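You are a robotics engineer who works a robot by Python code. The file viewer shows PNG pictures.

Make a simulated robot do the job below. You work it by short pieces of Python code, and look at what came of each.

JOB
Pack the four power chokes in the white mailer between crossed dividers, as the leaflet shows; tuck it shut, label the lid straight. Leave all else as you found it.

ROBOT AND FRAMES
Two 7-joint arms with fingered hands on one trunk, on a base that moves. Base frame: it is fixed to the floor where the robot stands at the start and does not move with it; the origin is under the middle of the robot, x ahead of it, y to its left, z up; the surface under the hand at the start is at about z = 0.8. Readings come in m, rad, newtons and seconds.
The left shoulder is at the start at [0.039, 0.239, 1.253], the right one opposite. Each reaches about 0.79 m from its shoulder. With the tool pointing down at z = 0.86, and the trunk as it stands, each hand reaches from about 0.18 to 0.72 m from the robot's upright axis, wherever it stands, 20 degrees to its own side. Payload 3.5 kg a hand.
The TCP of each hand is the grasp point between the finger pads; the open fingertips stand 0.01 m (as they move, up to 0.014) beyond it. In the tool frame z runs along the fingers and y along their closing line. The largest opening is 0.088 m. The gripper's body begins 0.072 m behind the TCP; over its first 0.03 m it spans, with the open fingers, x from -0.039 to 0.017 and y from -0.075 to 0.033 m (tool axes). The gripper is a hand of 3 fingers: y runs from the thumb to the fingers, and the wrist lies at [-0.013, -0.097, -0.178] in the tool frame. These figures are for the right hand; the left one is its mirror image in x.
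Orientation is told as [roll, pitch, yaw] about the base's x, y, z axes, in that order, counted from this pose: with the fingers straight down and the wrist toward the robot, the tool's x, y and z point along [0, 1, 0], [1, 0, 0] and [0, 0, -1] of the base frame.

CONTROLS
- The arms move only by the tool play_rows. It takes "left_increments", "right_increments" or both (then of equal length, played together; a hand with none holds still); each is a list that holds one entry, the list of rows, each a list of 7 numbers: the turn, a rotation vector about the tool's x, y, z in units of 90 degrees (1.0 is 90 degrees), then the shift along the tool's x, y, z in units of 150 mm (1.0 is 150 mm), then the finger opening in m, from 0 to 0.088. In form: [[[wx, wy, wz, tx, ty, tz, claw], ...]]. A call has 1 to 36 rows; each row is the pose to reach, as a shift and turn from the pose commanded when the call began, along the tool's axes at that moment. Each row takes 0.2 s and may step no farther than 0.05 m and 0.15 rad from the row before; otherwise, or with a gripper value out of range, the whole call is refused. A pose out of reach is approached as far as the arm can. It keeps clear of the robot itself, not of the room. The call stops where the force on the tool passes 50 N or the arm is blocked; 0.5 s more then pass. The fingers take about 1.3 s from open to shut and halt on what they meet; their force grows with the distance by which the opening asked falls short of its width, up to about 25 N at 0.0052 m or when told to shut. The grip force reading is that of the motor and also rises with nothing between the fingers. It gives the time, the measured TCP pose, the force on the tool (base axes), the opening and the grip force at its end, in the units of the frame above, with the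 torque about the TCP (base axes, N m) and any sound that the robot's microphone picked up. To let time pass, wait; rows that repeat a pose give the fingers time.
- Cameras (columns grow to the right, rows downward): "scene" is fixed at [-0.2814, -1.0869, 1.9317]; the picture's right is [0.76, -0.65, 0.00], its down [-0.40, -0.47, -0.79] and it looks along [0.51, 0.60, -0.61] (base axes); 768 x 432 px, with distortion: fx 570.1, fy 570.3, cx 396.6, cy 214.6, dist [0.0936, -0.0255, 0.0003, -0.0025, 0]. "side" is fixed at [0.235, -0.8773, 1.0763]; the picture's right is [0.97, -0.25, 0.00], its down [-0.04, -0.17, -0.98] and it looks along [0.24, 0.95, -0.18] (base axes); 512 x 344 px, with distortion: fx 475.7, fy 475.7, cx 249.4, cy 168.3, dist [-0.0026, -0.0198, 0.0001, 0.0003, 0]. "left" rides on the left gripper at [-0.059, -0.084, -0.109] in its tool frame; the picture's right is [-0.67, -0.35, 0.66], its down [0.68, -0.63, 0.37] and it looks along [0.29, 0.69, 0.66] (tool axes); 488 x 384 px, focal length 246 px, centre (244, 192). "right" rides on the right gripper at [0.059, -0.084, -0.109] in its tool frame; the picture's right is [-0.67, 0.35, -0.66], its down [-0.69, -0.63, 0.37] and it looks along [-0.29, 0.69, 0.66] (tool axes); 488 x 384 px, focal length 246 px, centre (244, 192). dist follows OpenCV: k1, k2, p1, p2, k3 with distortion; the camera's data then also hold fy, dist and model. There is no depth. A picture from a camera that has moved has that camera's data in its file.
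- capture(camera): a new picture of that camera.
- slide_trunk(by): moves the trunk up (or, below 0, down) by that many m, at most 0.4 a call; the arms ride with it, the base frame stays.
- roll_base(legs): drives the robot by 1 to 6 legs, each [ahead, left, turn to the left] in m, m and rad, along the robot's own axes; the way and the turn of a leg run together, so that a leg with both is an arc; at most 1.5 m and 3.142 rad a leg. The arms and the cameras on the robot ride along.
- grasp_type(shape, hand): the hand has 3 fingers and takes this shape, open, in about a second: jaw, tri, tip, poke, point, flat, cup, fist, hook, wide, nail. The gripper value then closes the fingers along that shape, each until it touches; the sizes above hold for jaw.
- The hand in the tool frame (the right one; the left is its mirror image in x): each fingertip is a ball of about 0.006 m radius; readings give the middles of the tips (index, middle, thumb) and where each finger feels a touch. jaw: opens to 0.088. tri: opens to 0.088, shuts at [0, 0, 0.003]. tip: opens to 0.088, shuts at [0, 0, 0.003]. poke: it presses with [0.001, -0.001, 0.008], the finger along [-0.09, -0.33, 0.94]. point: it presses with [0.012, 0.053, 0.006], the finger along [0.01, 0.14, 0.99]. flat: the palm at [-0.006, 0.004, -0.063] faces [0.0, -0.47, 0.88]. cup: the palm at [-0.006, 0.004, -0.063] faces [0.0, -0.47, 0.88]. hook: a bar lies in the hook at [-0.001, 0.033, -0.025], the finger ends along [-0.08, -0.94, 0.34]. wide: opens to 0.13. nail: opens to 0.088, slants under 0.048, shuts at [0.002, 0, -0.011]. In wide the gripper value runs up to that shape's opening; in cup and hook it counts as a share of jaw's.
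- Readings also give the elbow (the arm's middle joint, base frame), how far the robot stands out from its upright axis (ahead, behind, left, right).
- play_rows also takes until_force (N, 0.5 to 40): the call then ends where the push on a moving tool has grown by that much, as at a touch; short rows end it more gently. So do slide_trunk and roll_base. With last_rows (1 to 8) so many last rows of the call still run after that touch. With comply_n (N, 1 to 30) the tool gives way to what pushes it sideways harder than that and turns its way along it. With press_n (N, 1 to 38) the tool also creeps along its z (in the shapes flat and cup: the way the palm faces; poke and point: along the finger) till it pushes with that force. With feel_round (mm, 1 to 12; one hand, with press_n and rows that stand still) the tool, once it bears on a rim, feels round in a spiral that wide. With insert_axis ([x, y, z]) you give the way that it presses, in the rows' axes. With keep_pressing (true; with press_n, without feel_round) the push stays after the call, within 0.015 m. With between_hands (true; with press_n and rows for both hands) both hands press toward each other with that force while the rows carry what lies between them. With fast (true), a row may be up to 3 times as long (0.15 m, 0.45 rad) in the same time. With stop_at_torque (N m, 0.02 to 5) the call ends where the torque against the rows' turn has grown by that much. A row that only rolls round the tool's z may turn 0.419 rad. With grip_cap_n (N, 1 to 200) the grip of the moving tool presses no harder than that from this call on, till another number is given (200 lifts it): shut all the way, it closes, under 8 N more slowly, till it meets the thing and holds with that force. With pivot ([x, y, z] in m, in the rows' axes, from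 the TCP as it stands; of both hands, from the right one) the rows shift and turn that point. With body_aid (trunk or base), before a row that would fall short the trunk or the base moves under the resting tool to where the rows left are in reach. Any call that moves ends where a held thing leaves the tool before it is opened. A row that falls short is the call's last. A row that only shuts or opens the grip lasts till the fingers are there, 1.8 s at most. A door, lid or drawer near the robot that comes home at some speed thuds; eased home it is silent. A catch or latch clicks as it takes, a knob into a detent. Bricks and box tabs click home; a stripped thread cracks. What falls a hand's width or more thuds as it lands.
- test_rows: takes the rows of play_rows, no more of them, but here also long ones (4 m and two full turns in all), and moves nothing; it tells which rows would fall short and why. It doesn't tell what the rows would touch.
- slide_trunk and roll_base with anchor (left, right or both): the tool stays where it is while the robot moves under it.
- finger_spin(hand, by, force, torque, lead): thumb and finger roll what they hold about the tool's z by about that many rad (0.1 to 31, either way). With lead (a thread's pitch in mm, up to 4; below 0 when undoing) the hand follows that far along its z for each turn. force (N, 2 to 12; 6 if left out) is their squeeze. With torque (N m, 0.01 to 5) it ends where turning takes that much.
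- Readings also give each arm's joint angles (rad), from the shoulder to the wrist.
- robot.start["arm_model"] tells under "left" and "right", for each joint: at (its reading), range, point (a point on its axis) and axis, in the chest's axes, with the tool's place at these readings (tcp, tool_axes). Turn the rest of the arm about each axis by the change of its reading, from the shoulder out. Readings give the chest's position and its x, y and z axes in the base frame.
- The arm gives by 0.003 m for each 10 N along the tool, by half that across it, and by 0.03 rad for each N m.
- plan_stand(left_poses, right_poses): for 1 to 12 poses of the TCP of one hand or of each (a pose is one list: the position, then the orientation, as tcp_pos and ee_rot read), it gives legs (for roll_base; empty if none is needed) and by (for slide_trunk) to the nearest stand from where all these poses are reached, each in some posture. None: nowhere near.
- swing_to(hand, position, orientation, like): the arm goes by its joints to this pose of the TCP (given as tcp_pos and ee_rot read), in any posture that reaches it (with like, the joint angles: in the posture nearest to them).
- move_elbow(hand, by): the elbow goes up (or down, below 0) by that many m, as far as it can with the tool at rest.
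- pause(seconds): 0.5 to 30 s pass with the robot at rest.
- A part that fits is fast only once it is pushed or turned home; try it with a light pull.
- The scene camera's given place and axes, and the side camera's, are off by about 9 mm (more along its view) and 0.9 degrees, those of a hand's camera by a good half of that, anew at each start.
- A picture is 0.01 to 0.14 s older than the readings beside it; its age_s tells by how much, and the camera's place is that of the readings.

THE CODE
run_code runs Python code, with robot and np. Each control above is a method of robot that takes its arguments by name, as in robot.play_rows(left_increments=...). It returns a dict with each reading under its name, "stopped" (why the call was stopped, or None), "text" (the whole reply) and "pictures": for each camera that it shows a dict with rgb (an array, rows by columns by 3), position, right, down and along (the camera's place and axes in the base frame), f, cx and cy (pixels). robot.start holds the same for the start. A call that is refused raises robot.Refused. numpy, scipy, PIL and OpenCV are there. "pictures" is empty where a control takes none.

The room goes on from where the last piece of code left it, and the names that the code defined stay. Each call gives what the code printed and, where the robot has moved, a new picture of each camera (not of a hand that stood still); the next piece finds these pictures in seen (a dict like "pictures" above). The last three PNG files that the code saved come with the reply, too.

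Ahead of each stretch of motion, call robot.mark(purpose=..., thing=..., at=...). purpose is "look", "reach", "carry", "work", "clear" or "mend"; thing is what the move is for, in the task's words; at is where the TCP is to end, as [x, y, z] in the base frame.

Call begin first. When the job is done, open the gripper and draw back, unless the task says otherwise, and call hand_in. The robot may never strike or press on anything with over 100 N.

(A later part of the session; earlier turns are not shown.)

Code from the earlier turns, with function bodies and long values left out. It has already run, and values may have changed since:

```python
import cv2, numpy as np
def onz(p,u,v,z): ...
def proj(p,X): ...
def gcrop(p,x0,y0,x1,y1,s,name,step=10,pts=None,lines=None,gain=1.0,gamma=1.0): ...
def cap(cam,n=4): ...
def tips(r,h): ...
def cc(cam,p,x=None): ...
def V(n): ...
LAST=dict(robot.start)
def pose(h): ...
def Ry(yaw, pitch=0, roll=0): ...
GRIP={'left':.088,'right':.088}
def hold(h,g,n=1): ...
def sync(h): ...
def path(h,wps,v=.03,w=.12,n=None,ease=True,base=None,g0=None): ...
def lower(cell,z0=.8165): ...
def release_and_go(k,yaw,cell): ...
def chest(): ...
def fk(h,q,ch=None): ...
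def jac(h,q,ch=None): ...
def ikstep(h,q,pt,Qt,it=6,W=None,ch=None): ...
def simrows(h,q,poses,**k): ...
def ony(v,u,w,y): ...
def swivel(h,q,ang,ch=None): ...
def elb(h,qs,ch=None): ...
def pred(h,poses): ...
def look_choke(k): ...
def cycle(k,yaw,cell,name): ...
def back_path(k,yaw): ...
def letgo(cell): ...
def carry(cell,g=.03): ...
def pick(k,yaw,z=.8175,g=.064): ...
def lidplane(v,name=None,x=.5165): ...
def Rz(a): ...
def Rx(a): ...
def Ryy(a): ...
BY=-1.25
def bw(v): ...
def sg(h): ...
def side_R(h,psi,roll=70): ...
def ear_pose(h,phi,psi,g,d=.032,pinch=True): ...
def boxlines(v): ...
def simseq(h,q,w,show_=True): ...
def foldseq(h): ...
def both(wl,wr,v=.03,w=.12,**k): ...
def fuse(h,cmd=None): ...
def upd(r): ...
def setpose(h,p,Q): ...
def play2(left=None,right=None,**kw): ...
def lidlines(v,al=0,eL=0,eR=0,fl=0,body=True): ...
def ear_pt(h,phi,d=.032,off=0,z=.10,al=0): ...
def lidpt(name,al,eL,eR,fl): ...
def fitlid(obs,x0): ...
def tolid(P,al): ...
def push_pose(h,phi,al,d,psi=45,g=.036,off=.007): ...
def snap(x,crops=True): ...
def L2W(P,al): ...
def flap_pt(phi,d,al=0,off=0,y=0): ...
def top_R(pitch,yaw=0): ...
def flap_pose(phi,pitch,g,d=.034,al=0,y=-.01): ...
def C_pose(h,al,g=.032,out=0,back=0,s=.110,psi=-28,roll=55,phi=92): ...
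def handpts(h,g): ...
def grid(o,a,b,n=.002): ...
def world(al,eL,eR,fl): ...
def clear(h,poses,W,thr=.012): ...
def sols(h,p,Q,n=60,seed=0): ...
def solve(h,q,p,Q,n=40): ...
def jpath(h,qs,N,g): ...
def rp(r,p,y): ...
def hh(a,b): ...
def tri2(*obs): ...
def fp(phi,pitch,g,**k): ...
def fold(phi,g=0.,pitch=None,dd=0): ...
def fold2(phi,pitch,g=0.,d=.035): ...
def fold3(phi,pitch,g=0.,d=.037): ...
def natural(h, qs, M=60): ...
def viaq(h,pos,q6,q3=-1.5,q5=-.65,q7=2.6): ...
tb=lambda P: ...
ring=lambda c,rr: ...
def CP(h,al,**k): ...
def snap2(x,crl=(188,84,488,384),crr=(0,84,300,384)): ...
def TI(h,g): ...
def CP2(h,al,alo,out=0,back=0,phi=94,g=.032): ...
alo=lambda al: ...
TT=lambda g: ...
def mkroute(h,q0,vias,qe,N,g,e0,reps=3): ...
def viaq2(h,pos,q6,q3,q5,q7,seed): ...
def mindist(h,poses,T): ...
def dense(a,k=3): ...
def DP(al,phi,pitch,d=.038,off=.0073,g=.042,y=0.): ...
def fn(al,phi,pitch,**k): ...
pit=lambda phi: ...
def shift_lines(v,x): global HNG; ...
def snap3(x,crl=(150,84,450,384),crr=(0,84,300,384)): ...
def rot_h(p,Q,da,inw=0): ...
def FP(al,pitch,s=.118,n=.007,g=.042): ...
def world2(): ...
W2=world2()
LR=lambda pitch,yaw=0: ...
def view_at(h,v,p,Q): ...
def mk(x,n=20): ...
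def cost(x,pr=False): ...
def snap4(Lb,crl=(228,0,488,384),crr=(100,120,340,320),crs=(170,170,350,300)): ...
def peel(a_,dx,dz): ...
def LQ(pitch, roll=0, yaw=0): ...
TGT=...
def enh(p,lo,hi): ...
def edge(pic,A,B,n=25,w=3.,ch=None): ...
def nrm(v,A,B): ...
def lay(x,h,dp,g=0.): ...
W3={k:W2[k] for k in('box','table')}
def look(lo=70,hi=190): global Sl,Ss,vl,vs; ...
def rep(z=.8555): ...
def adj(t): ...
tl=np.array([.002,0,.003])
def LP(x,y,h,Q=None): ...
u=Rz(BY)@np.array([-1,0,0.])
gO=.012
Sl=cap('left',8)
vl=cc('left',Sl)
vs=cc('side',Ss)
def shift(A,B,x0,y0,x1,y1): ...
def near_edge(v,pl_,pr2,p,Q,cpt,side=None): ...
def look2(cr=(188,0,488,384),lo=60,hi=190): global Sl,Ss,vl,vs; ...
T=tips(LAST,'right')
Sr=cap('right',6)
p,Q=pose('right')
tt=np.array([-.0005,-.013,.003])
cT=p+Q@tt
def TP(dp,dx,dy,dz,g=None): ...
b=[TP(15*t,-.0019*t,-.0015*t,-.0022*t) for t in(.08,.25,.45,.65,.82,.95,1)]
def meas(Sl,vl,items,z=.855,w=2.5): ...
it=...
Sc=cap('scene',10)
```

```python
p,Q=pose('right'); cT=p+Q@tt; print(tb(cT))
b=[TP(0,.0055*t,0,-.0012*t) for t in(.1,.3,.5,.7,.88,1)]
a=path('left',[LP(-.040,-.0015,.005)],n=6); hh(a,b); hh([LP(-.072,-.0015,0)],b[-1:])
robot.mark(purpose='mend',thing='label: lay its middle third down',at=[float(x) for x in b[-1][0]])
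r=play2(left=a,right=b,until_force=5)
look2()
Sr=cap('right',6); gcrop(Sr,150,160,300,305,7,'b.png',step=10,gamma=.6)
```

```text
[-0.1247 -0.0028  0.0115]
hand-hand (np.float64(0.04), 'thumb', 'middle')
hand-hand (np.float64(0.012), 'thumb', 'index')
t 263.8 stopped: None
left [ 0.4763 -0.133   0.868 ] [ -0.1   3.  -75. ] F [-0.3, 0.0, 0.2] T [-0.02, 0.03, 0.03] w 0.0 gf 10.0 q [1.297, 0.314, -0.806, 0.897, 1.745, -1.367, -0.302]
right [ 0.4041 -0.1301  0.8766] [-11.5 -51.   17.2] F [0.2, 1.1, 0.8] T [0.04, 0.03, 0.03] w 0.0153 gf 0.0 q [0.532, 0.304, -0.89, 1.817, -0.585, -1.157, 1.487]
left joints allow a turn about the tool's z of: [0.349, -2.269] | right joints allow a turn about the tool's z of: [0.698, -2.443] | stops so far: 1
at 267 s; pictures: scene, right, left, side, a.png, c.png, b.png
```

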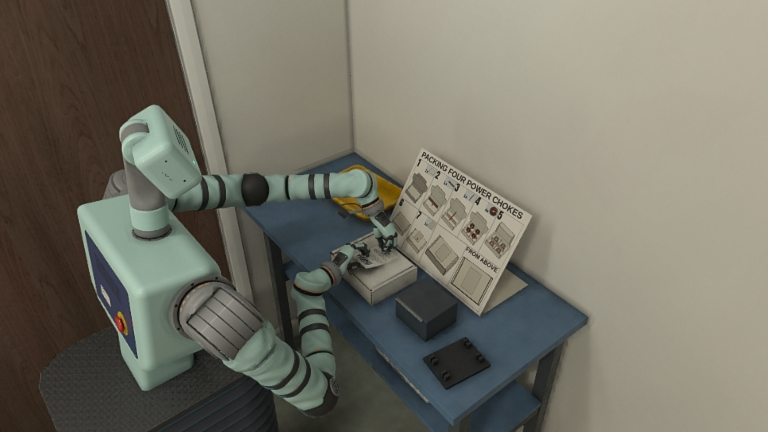

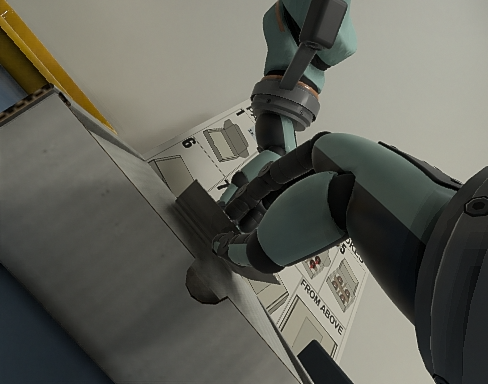

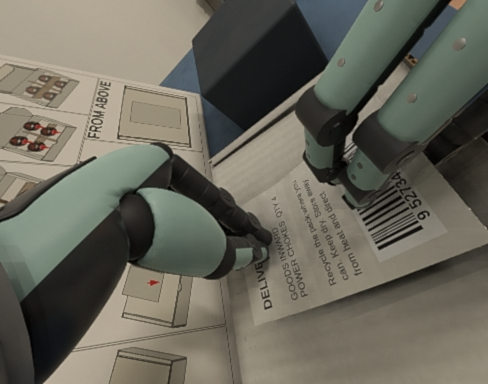

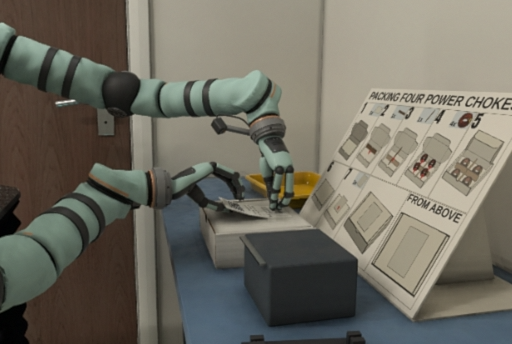

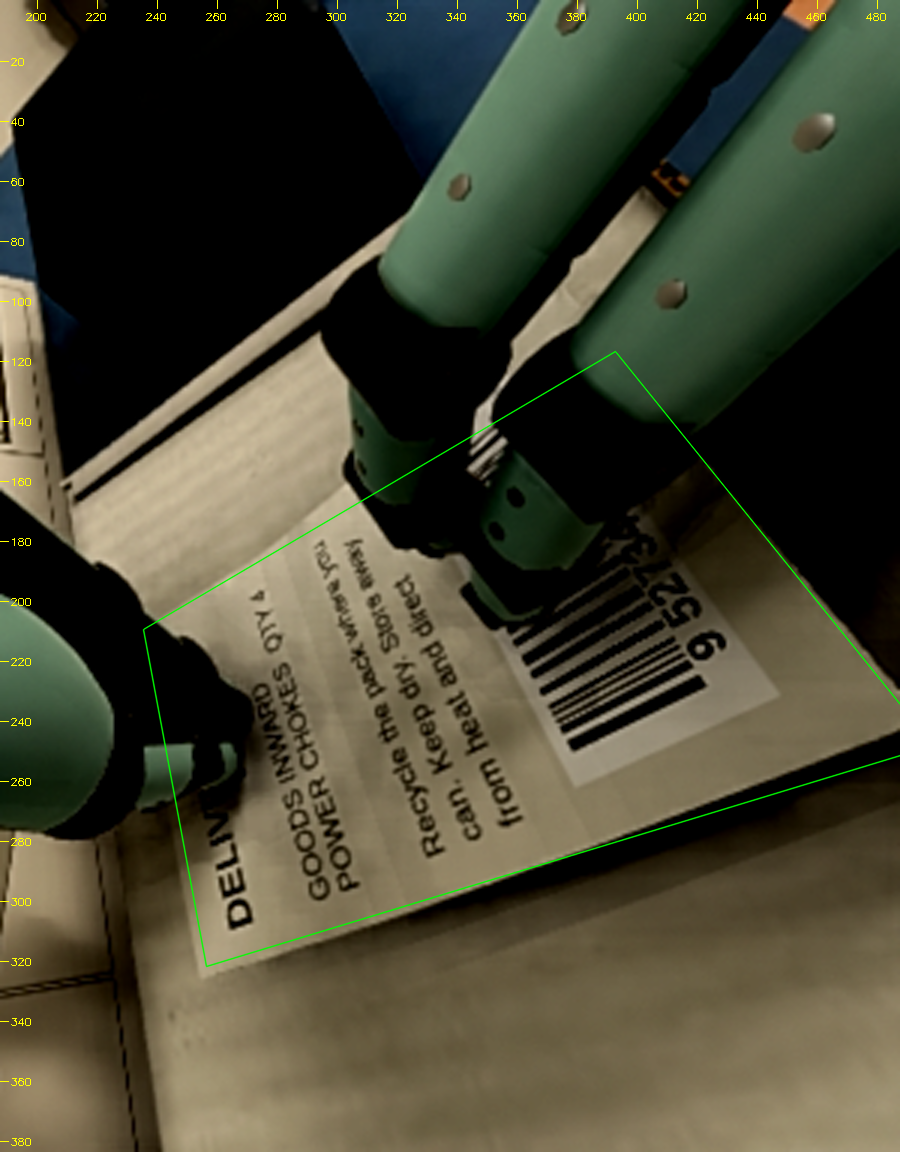

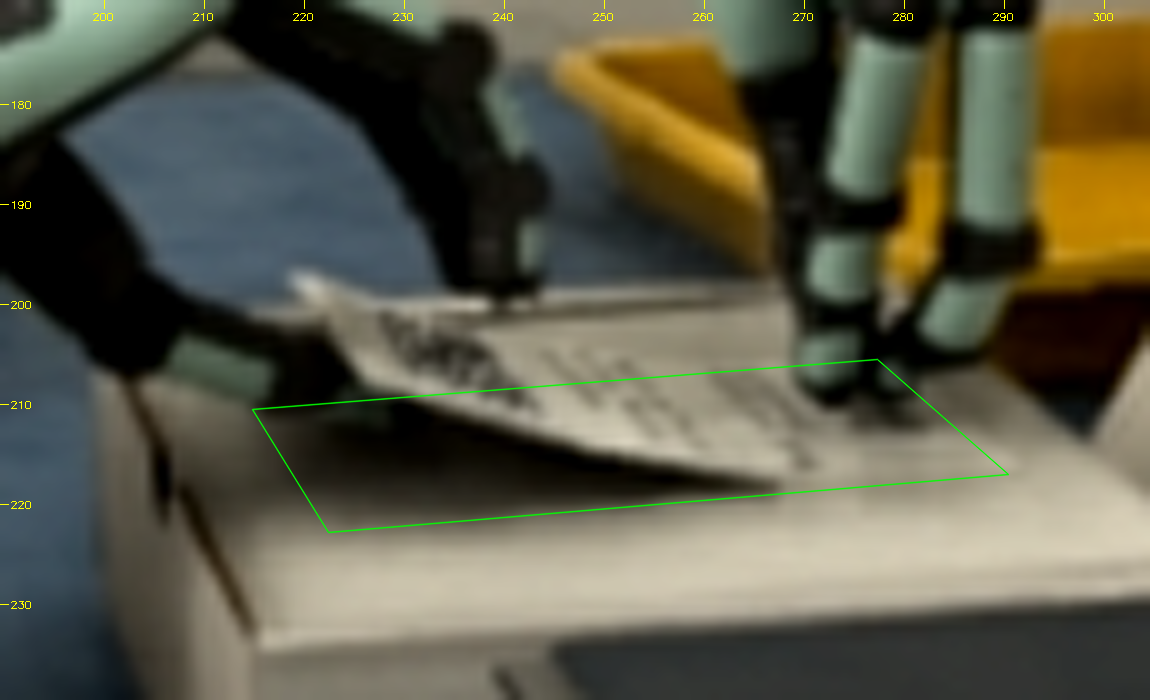

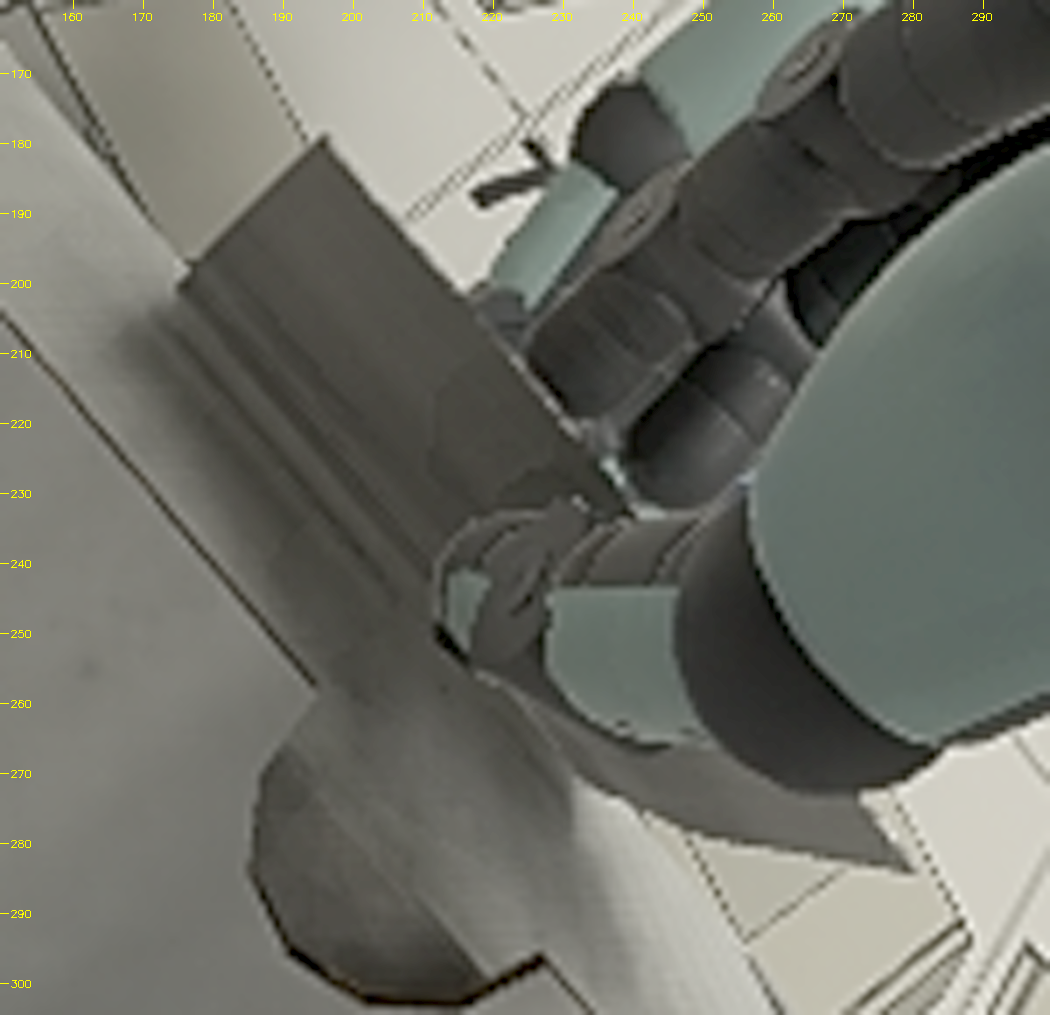

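```python
robot.mark(purpose='work',thing='label: press its far end onto the lid',at=[float(x) for x in LP(-.040,-.0015,0)[0]])
pl,Ql=pose('left')
a=[(pl+[0,0,-z],Ql,0.) for z in(.0015,.003)]+[(pl+[0,0,-.003],Ql,0.)]*7
r=play2(left=a,press_n=8,keep_pressing=True); print(r['text'][-260:])
p,Q=pose('right')
b=[(p+u*d+[0,0,.1*d],Q,gO) for d in(.001,.003,.006,.010,.015,.020,.025,.029,.031)]
clear('right',b,W3,thr=.012)
robot.mark(purpose='clear',thing='label: draw the thumb out from under it',at=[float(x) for x in b[-1][0]])
r=play2(right=b,until_force=5); print(LAST['left_ft_force'])
look2()
```

```text
t 269.2 stopped: None
left [ 0.4773 -0.1335  0.8648] [  0.1   2.9 -75.2] F [0.1, 1.7, 7.3] T [0.07, 0.02, 0.0] w 0.0 gf 9.5 q [1.297, 0.305, -0.805, 0.88, 1.74, -1.361, -0.318]
left_mean force: [0.7, 1.83, 8.59] | left_still pressing with: 8 | left_touch: [-, -, [0.0015, -0.0043, 0.0058]] | right_mean force: [0.16, -0.11, 0.08] | left joints allow a turn about the tool's z of: [0.349, -2.269] | stops so far: 1
ft (down, up): [-0.226, 0.229]
robot x, y, heading: [-0.133, -0.1244, -0.003]
stands out: [0.651, 0.234, 0.315, 0.357]
chest position: [-0.1144, -0.122, 1.1501]
chest axes: [[0.99, 0.0, -0.1408], [-0.0001, 1.0, -0.0003], [0.1408, 0.0003, 0.99]]
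stops so far: 1
right {('thumb', 'box'): (0.0026, 0)}
t 271.5 stopped: None
right [ 0.3729 -0.1295  0.8806] [-11.5 -51.   17.3] F [-0.8, -0.4, 0.3] T [0.0, -0.01, 0.0] w 0.0153 gf 0.0 q [0.459, 0.302, -0.911, 1.911, -0.607, -1.201, 1.456]
left_still pressing with: 8 | left_touch: [-, -, [0.001, -0.0039, 0.0057]] | right joints allow a turn about the tool's z of: [0.698, -2.443] | stops so far: 1
[0.0, 1.7, 8.2]
at 272 s; pictures: scene, right, left, side, a.png, c.png
```

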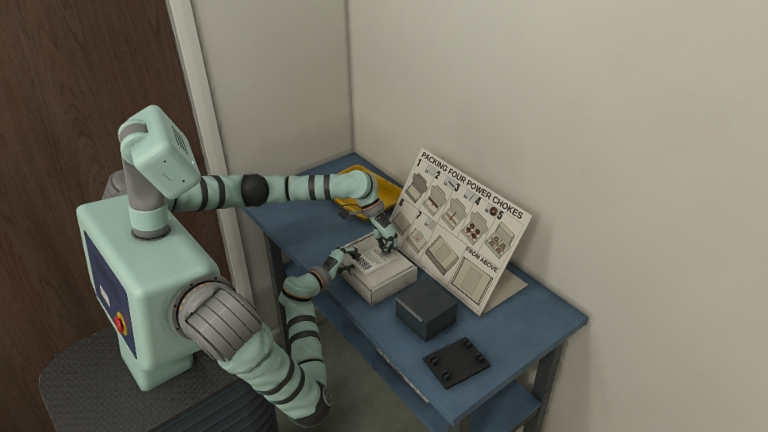

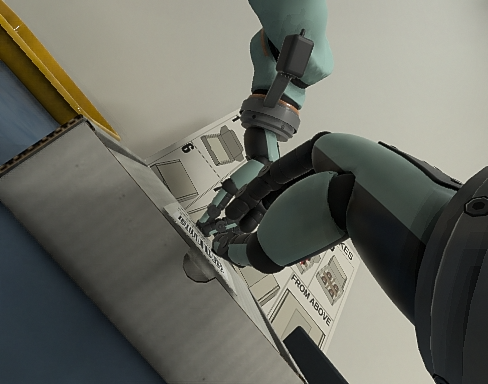

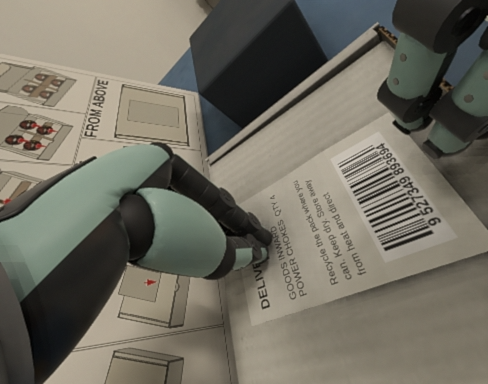

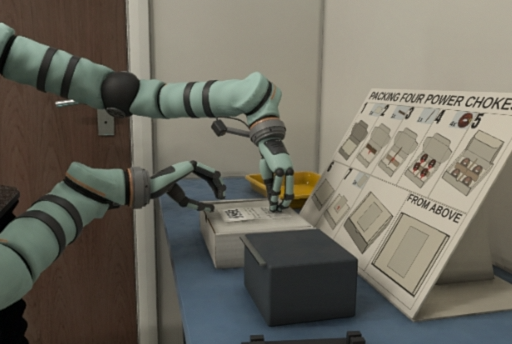

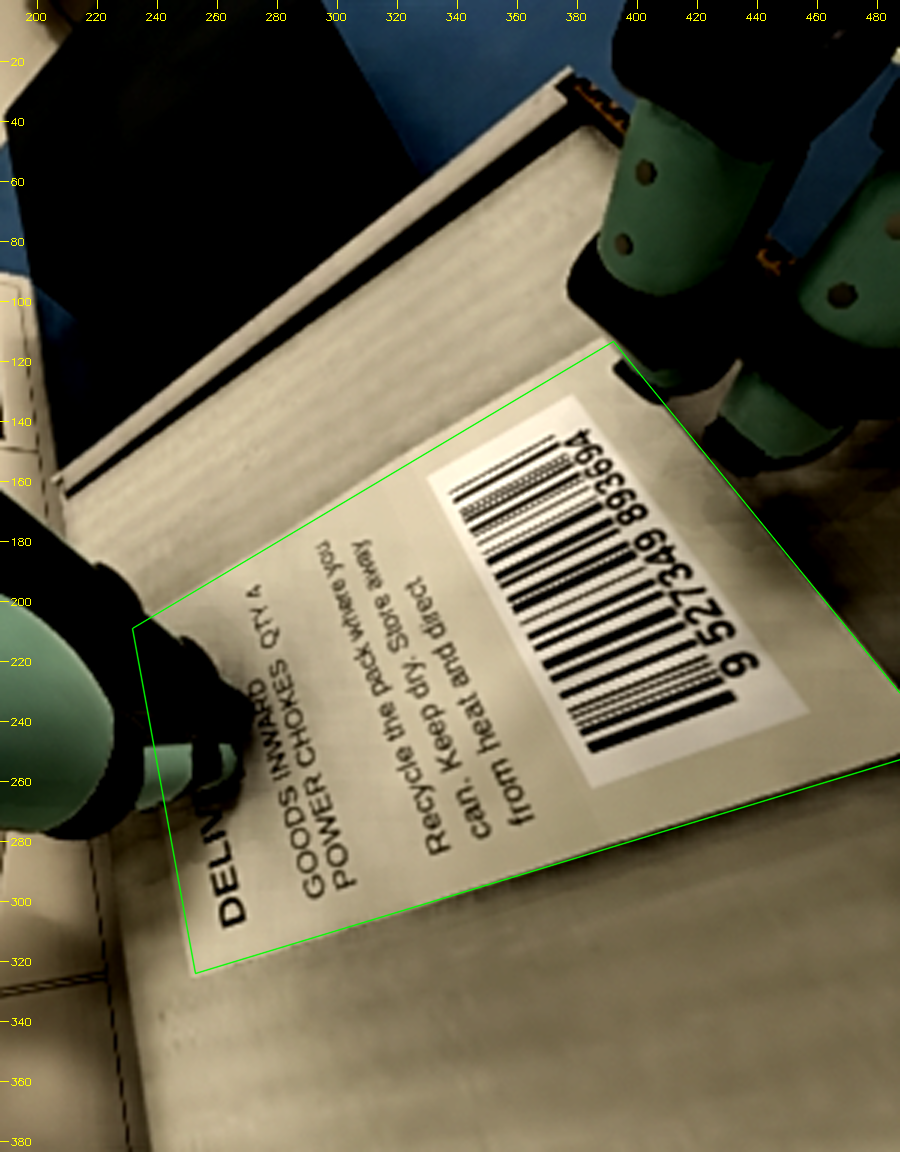

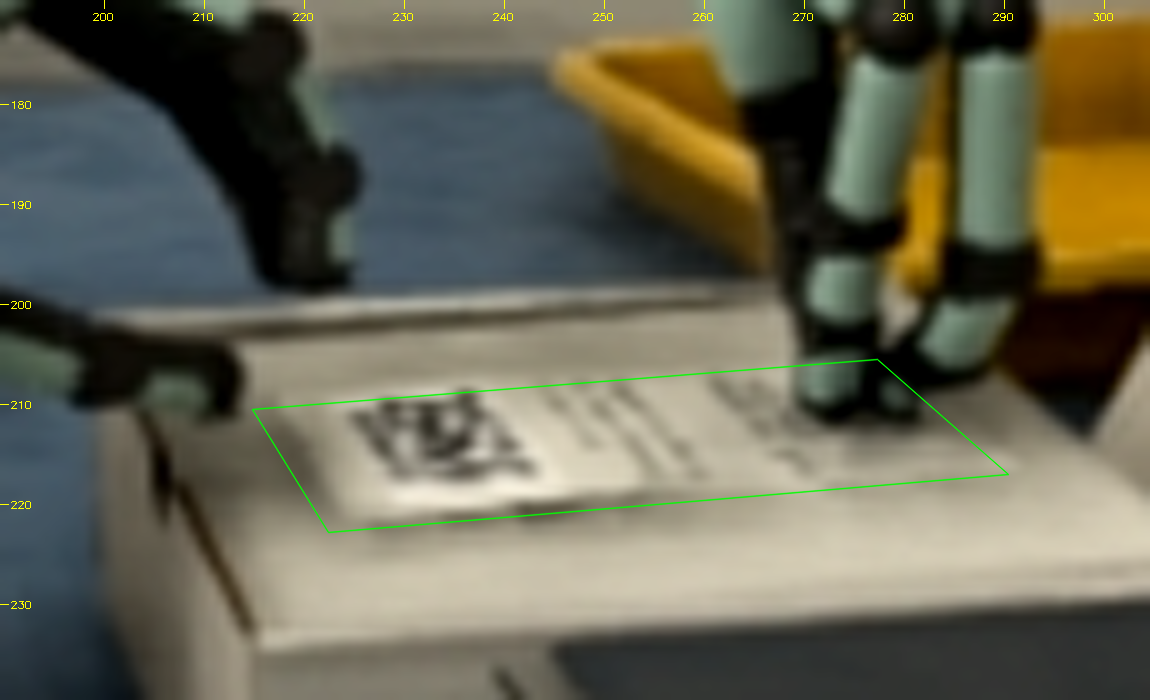

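```python
p,Q=pose('right'); pR=np.array([.305,-.27,.965]); QR=LQ(-45,0,15)
b=path('right',[(p+[-.025,-.004,.022],Q,gO,.012),(pR,QR,.06)],v=.028,w=.1); pred('right',b); clear('right',b[1:],W2,thr=.012); hh(hold('left',0.,len(b)),b)
robot.mark(purpose='clear',thing='label and mailer',at=[float(x) for x in pR])
r=play2(right=b)
sync('left'); pl,Ql=pose('left'); c=tb(pl+Ql@tl); print(c)
def wipe(pts,step):
    pl,Ql=pose('left'); c=tb(pl+Ql@tl); W_=[(pl+Rz(BY)@[x-c[0],y-c[1],.028*(x-c[0])],Ql,0.) for x,y in pts]
    return path('left',W_,v=step)
a=wipe([(-.124,-.001)],.0065); a+=[a[-1]]*2; print(len(a)); hh(a,hold('right',.06,len(a)))
robot.mark(purpose='work',thing='label: wipe it down',at=[float(x) for x in a[-1][0]])
r=play2(left=a,press_n=7,keep_pressing=True)
look2()
Sr=cap('right',4); gcrop(Sr,0,100,300,384,4,'b.png',step=20)
```

```text
pred elbow y -0.569 -0.418 z min 0.868 end [-0.0173 -0.5686  0.9341] margin [ 1.38  0.71  1.65 -0.02  2.25  1.59  1.54]
right {}
hand-hand (np.float64(0.052), 'camera', 'index')
t 273.8 stopped: None
right [ 0.3075 -0.2549  0.9612] [ -1.1 -45.   15.5] F [0.5, 0.2, 0.7] T [0.01, 0.03, -0.03] w 0.0572 gf 0.0 q [0.159, 0.576, -0.469, 2.517, 0.049, -1.143, 1.011]
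left_still pressing with: 8 | left_touch: [-, -, [0.0012, -0.0031, 0.0059]] | right hand out of reach, approached as far as the arm can: row 9 (row 9: joint 4 at its end (1 is at the shoulder); short by 0.006 m and 0.0 rad) | right joints allow a turn about the tool's z of: [0.873, -6.283] | stops so far: 1
[-0.0385 -0.0018  0.0074]
18
hand-hand (np.float64(0.097), 'index', 'index')
t 277.9 stopped: None
left [ 0.3925 -0.1315  0.8618] [  0.1   2.9 -75.2] F [1.0, 1.5, 5.2] T [0.07, -0.04, 0.0] w 0.0 gf 9.7 q [1.126, 0.49, -0.88, 1.452, 1.625, -1.363, 0.047]
left_mean force: [1.74, 0.3, 7.28] | left_still pressing with: 7 | right_mean force: [-0.22, 0.19, 0.16] | left joints allow a turn about the tool's z of: [1.222, -2.094] | stops so far: 1
at 278 s; pictures: scene, right, left, side, a.png, c.png, b.png
```

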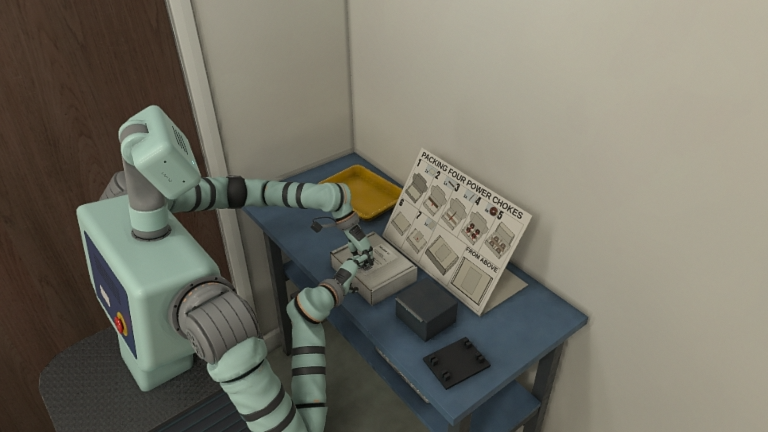

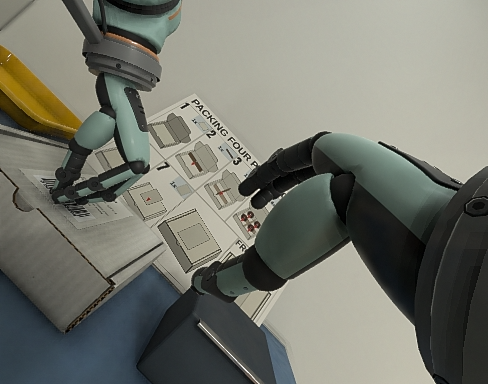

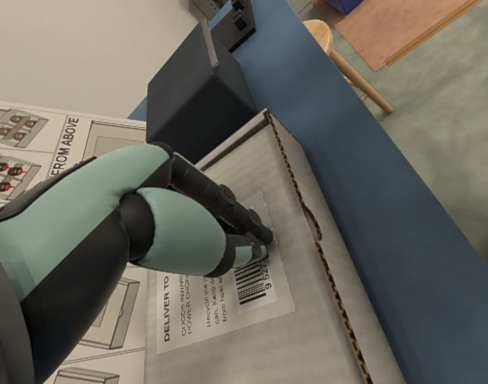

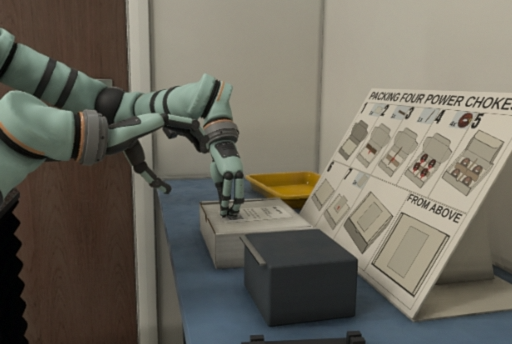

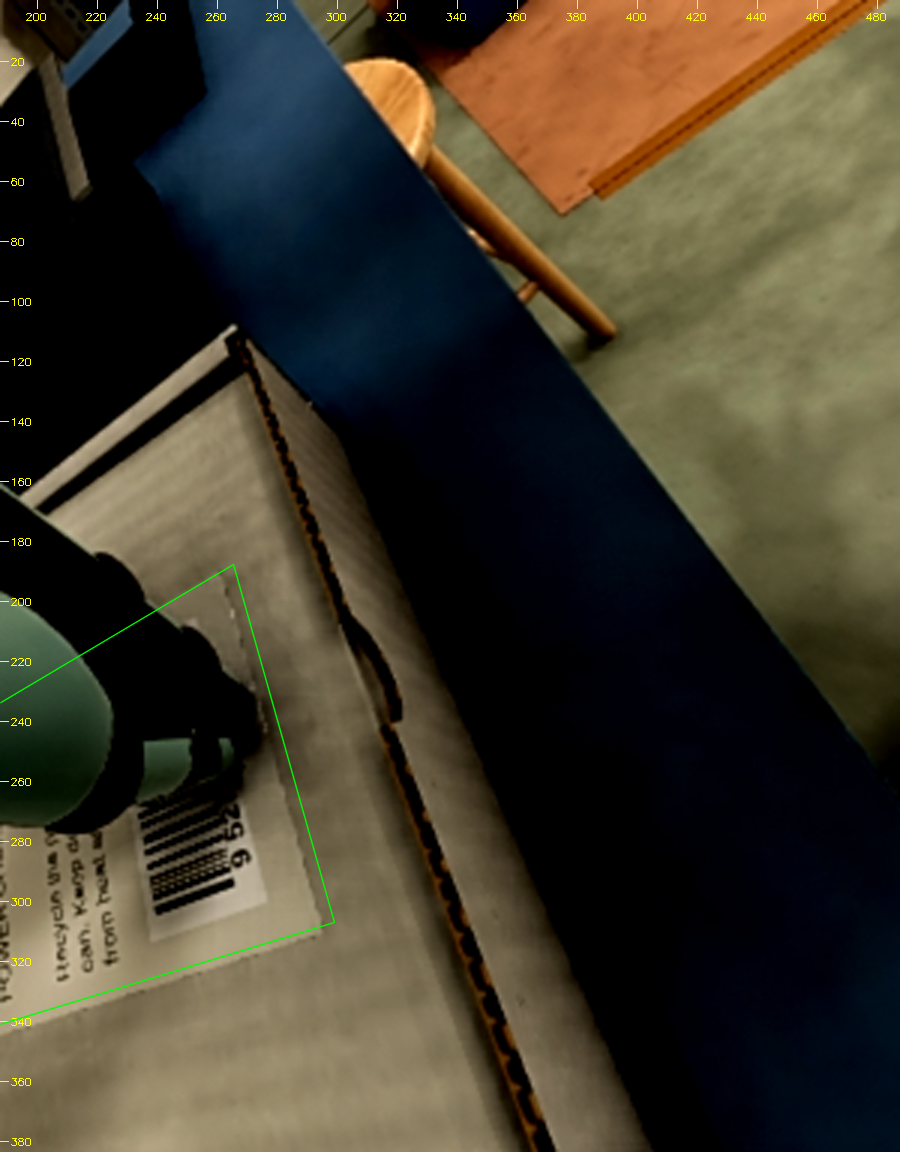

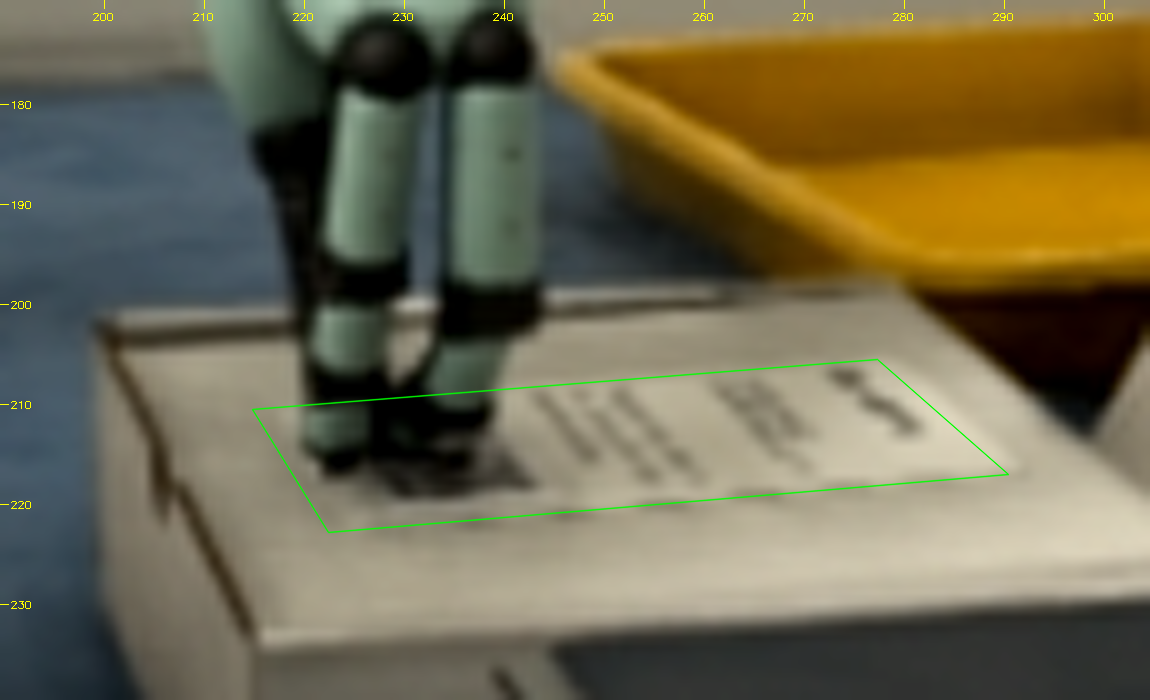

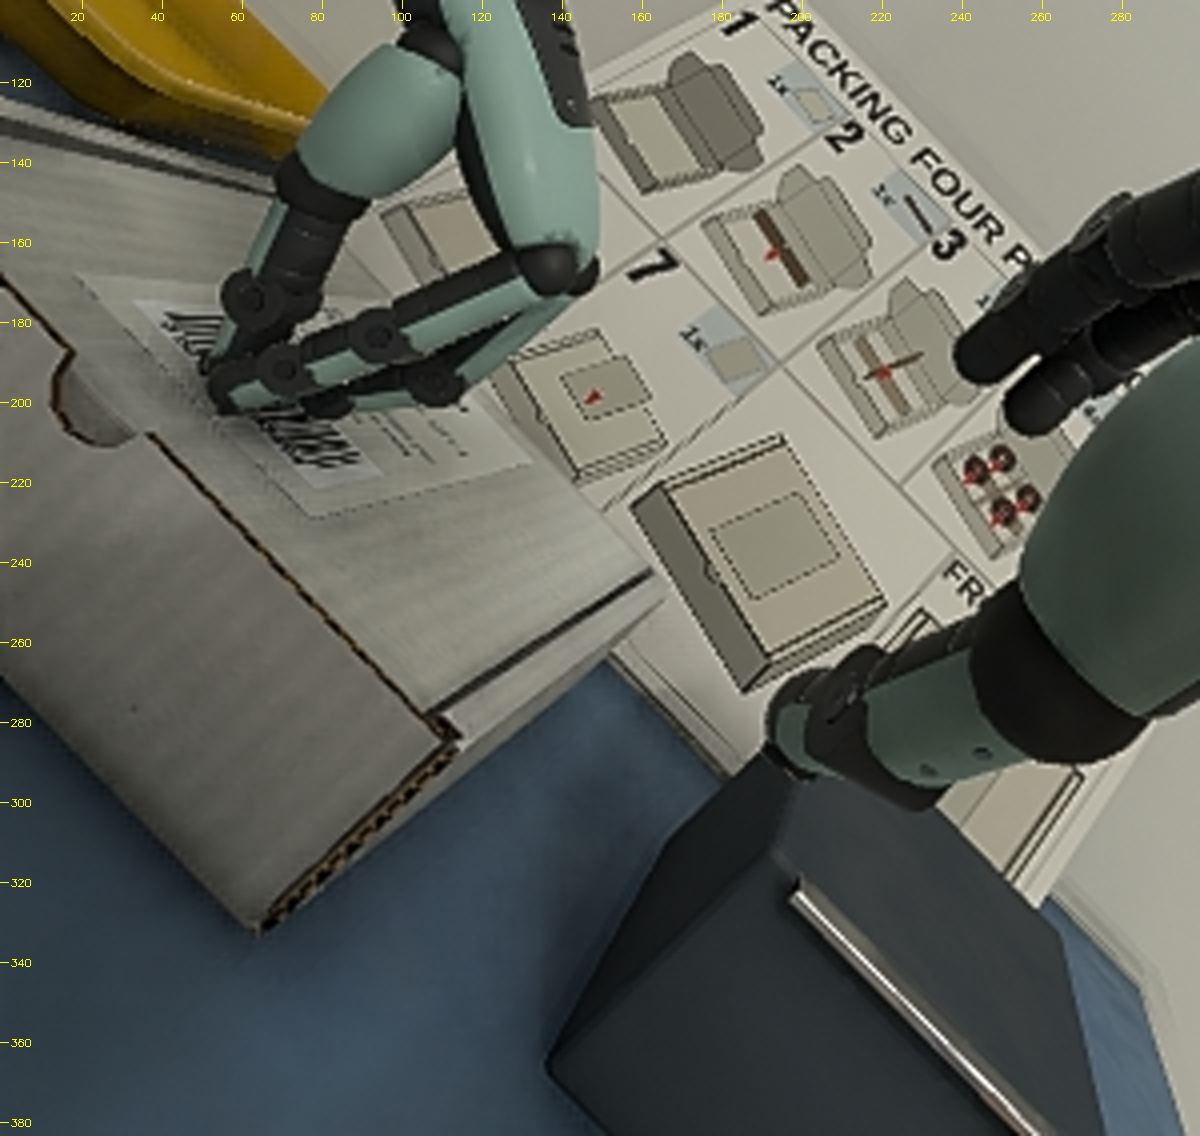

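```python
import inspect
print(pose('left'))
print(pose('right'))
```

```text
(array([ 0.3934, -0.1309,  0.8629]), array([[ 0.9661,  0.258 , -0.0123],
       [ 0.2582, -0.9648,  0.0493],
       [ 0.0009, -0.0508, -0.9987]]))
(array([ 0.3079, -0.2548,  0.9615]), array([[-0.2487,  0.6789,  0.6908],
       [ 0.9685,  0.1857,  0.1662],
       [-0.0155,  0.7104, -0.7037]]))
at 278 s; pictures: none, as the robot has not moved
```

```python
print(sync('left')); print(GRIP)
a=wipe([(-.122,.024),(-.032,.024),(-.032,-.027),(-.122,-.027)],.010)
print(len(a))
for p,Q,g in a[::3]: print(np.round(tb(p+Q@tl),4))
hh(a,hold('right',.06,len(a)))
look2()
Sr=cap('right',8)
from PIL import Image
Image.fromarray(np.clip(Sr,0,255).astype(np.uint8)).resize((976,768),Image.LANCZOS).save('b.png')
```

```text
(array([ 0.3943, -0.1303,  0.8639]), array([[ 0.9661,  0.258 , -0.0123],
       [ 0.2582, -0.9648,  0.0493],
       [ 0.0009, -0.0508, -0.9987]]))
{'left': 0.0, 'right': 0.06}
30
[-0.1224  0.0025  0.0059]
[-0.1218  0.024   0.0059]
[-0.0986  0.0243  0.0066]
[-0.0586  0.0246  0.0077]
[-0.0328  0.0242  0.0084]
[-0.0318  0.0021  0.0085]
[-0.032  -0.027   0.0085]
[-0.0431 -0.0272  0.0082]
[-0.0712 -0.0274  0.0074]
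[-0.1102 -0.0272  0.0063]
hand-hand (np.float64(0.08), 'palm', 'index')
Traceback (most recent call last):
  File "code133", line 9, in <module>
    Image.fromarray(np.clip(Sr,0,255).astype(np.uint8)).resize((976,768),Image.LANCZOS).save('b.png')
                    ~~~~~~~^^^^^^^^^^
TypeError: '>=' not supported between instances of 'dict' and 'int'
at 278 s; pictures: a.png, c.png
```

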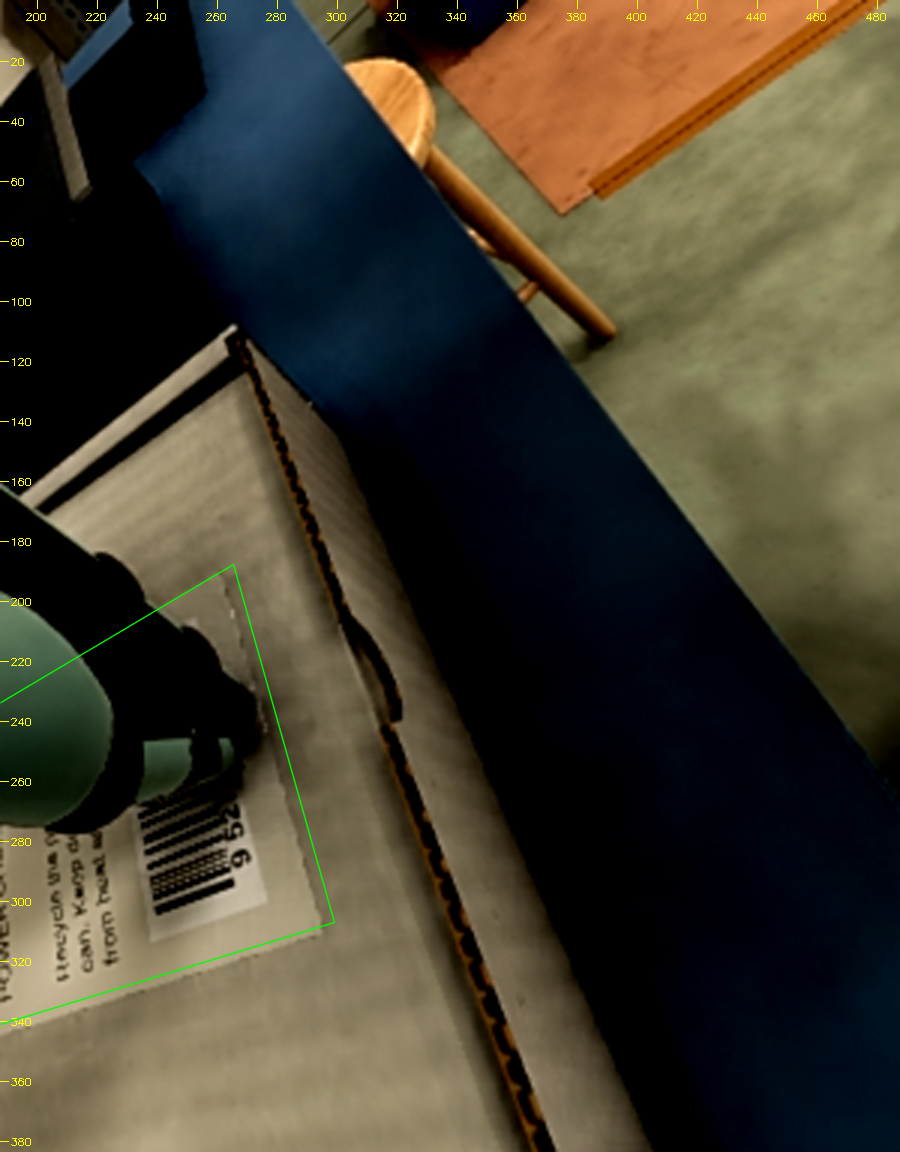

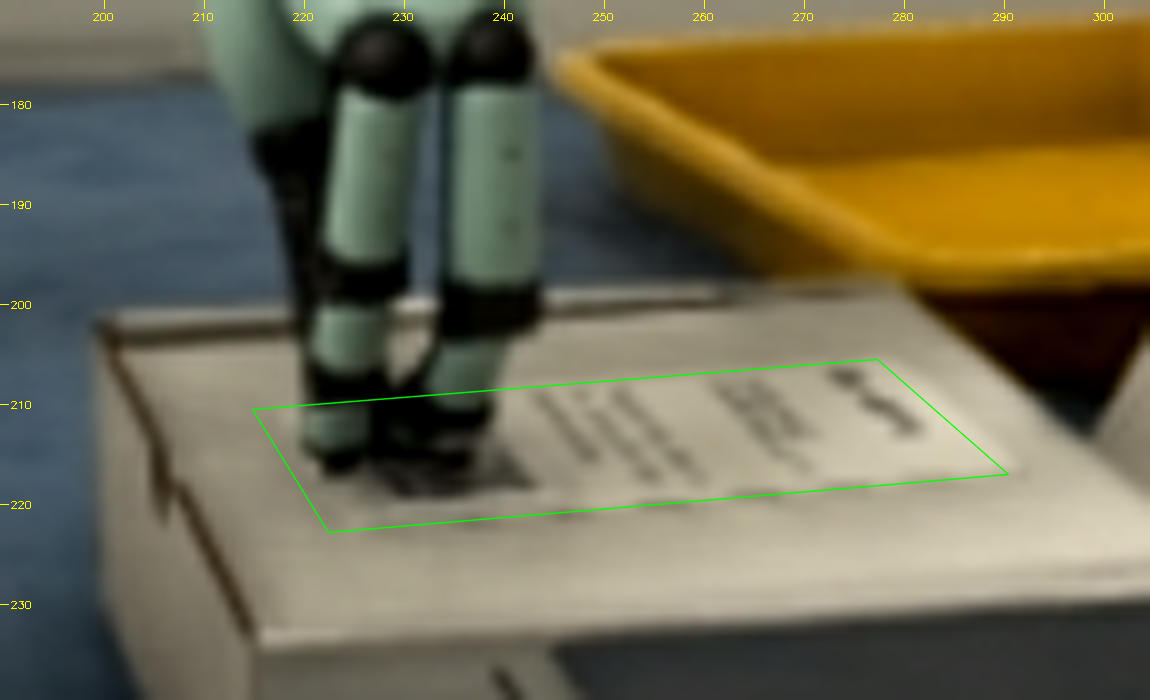

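```python
robot.mark(purpose='work',thing='label on the lid',at=[float(x) for x in a[-1][0]])
r=play2(left=a,press_n=7)
print(r['text'][:900])
look2()
```

```text
t 284.4 stopped: None
left [ 0.392  -0.1595  0.8629] [  0.2   2.9 -75.1] F [1.2, -0.5, 6.4] T [0.0, -0.05, -0.03] w 0.0 gf 10.3 q [1.159, 0.422, -0.897, 1.4, 1.593, -1.356, 0.072]
left_touch: [-, [0.0055, -0.0005, 0.0071], -] | left joints allow a turn about the tool's z of: [1.047, -1.745] | stops so far: 1
time_s: 284.4
left_tcp_pos: [0.392, -0.1595, 0.8629]
left_ee_rot: [0.003, 0.05, -1.31]
left_ft_force: [1.2, -0.5, 6.4]
left_wrist_torque: [0.0, -0.05, -0.03]
left_grip_width: 0.0
left_finger_force: 10.3
left_shape: jaw
left_fingertips: [[-0.0049, 0.0021, 0.0028], [0.0102, 0.0022, 0.0024], [0.0017, -0.004, 0.0025]]
left_touch: [-, [0.0055, -0.0005, 0.0071], -]
left_joint angles: [1.159, 0.422, -0.897, 1.4, 1.593, -1.356, 0.072]
left_elbow: [0.2071, 0.1605, 1.0194]
right_tcp_pos: [0.3078, -0.255, 0.9617]
right_ee_rot: [-0.022, -0.79, 0.267]
right_ft_force: [1.0, 0.1, 0.0]
right_wrist_torque: [-0.02, 0.03, -0.03]
right_grip_width: 0.0572
right_finger_force: 0.0
right_shape: jaw
right_fingertips: [[0.0058, 0.0363, 0.0034], [-0.009, 0.0362, 0.0023], [-0.0003, -0.0374, 0.002]]
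right_joint angles: [0.159, 0.574, -0.471, 2.517, 0.044, -1.147, 1.014]
right_elbow: [-0.0376, -0.5129, 0.8842]
left j
at 284 s; pictures: scene, left, side, a.png, c.png
```

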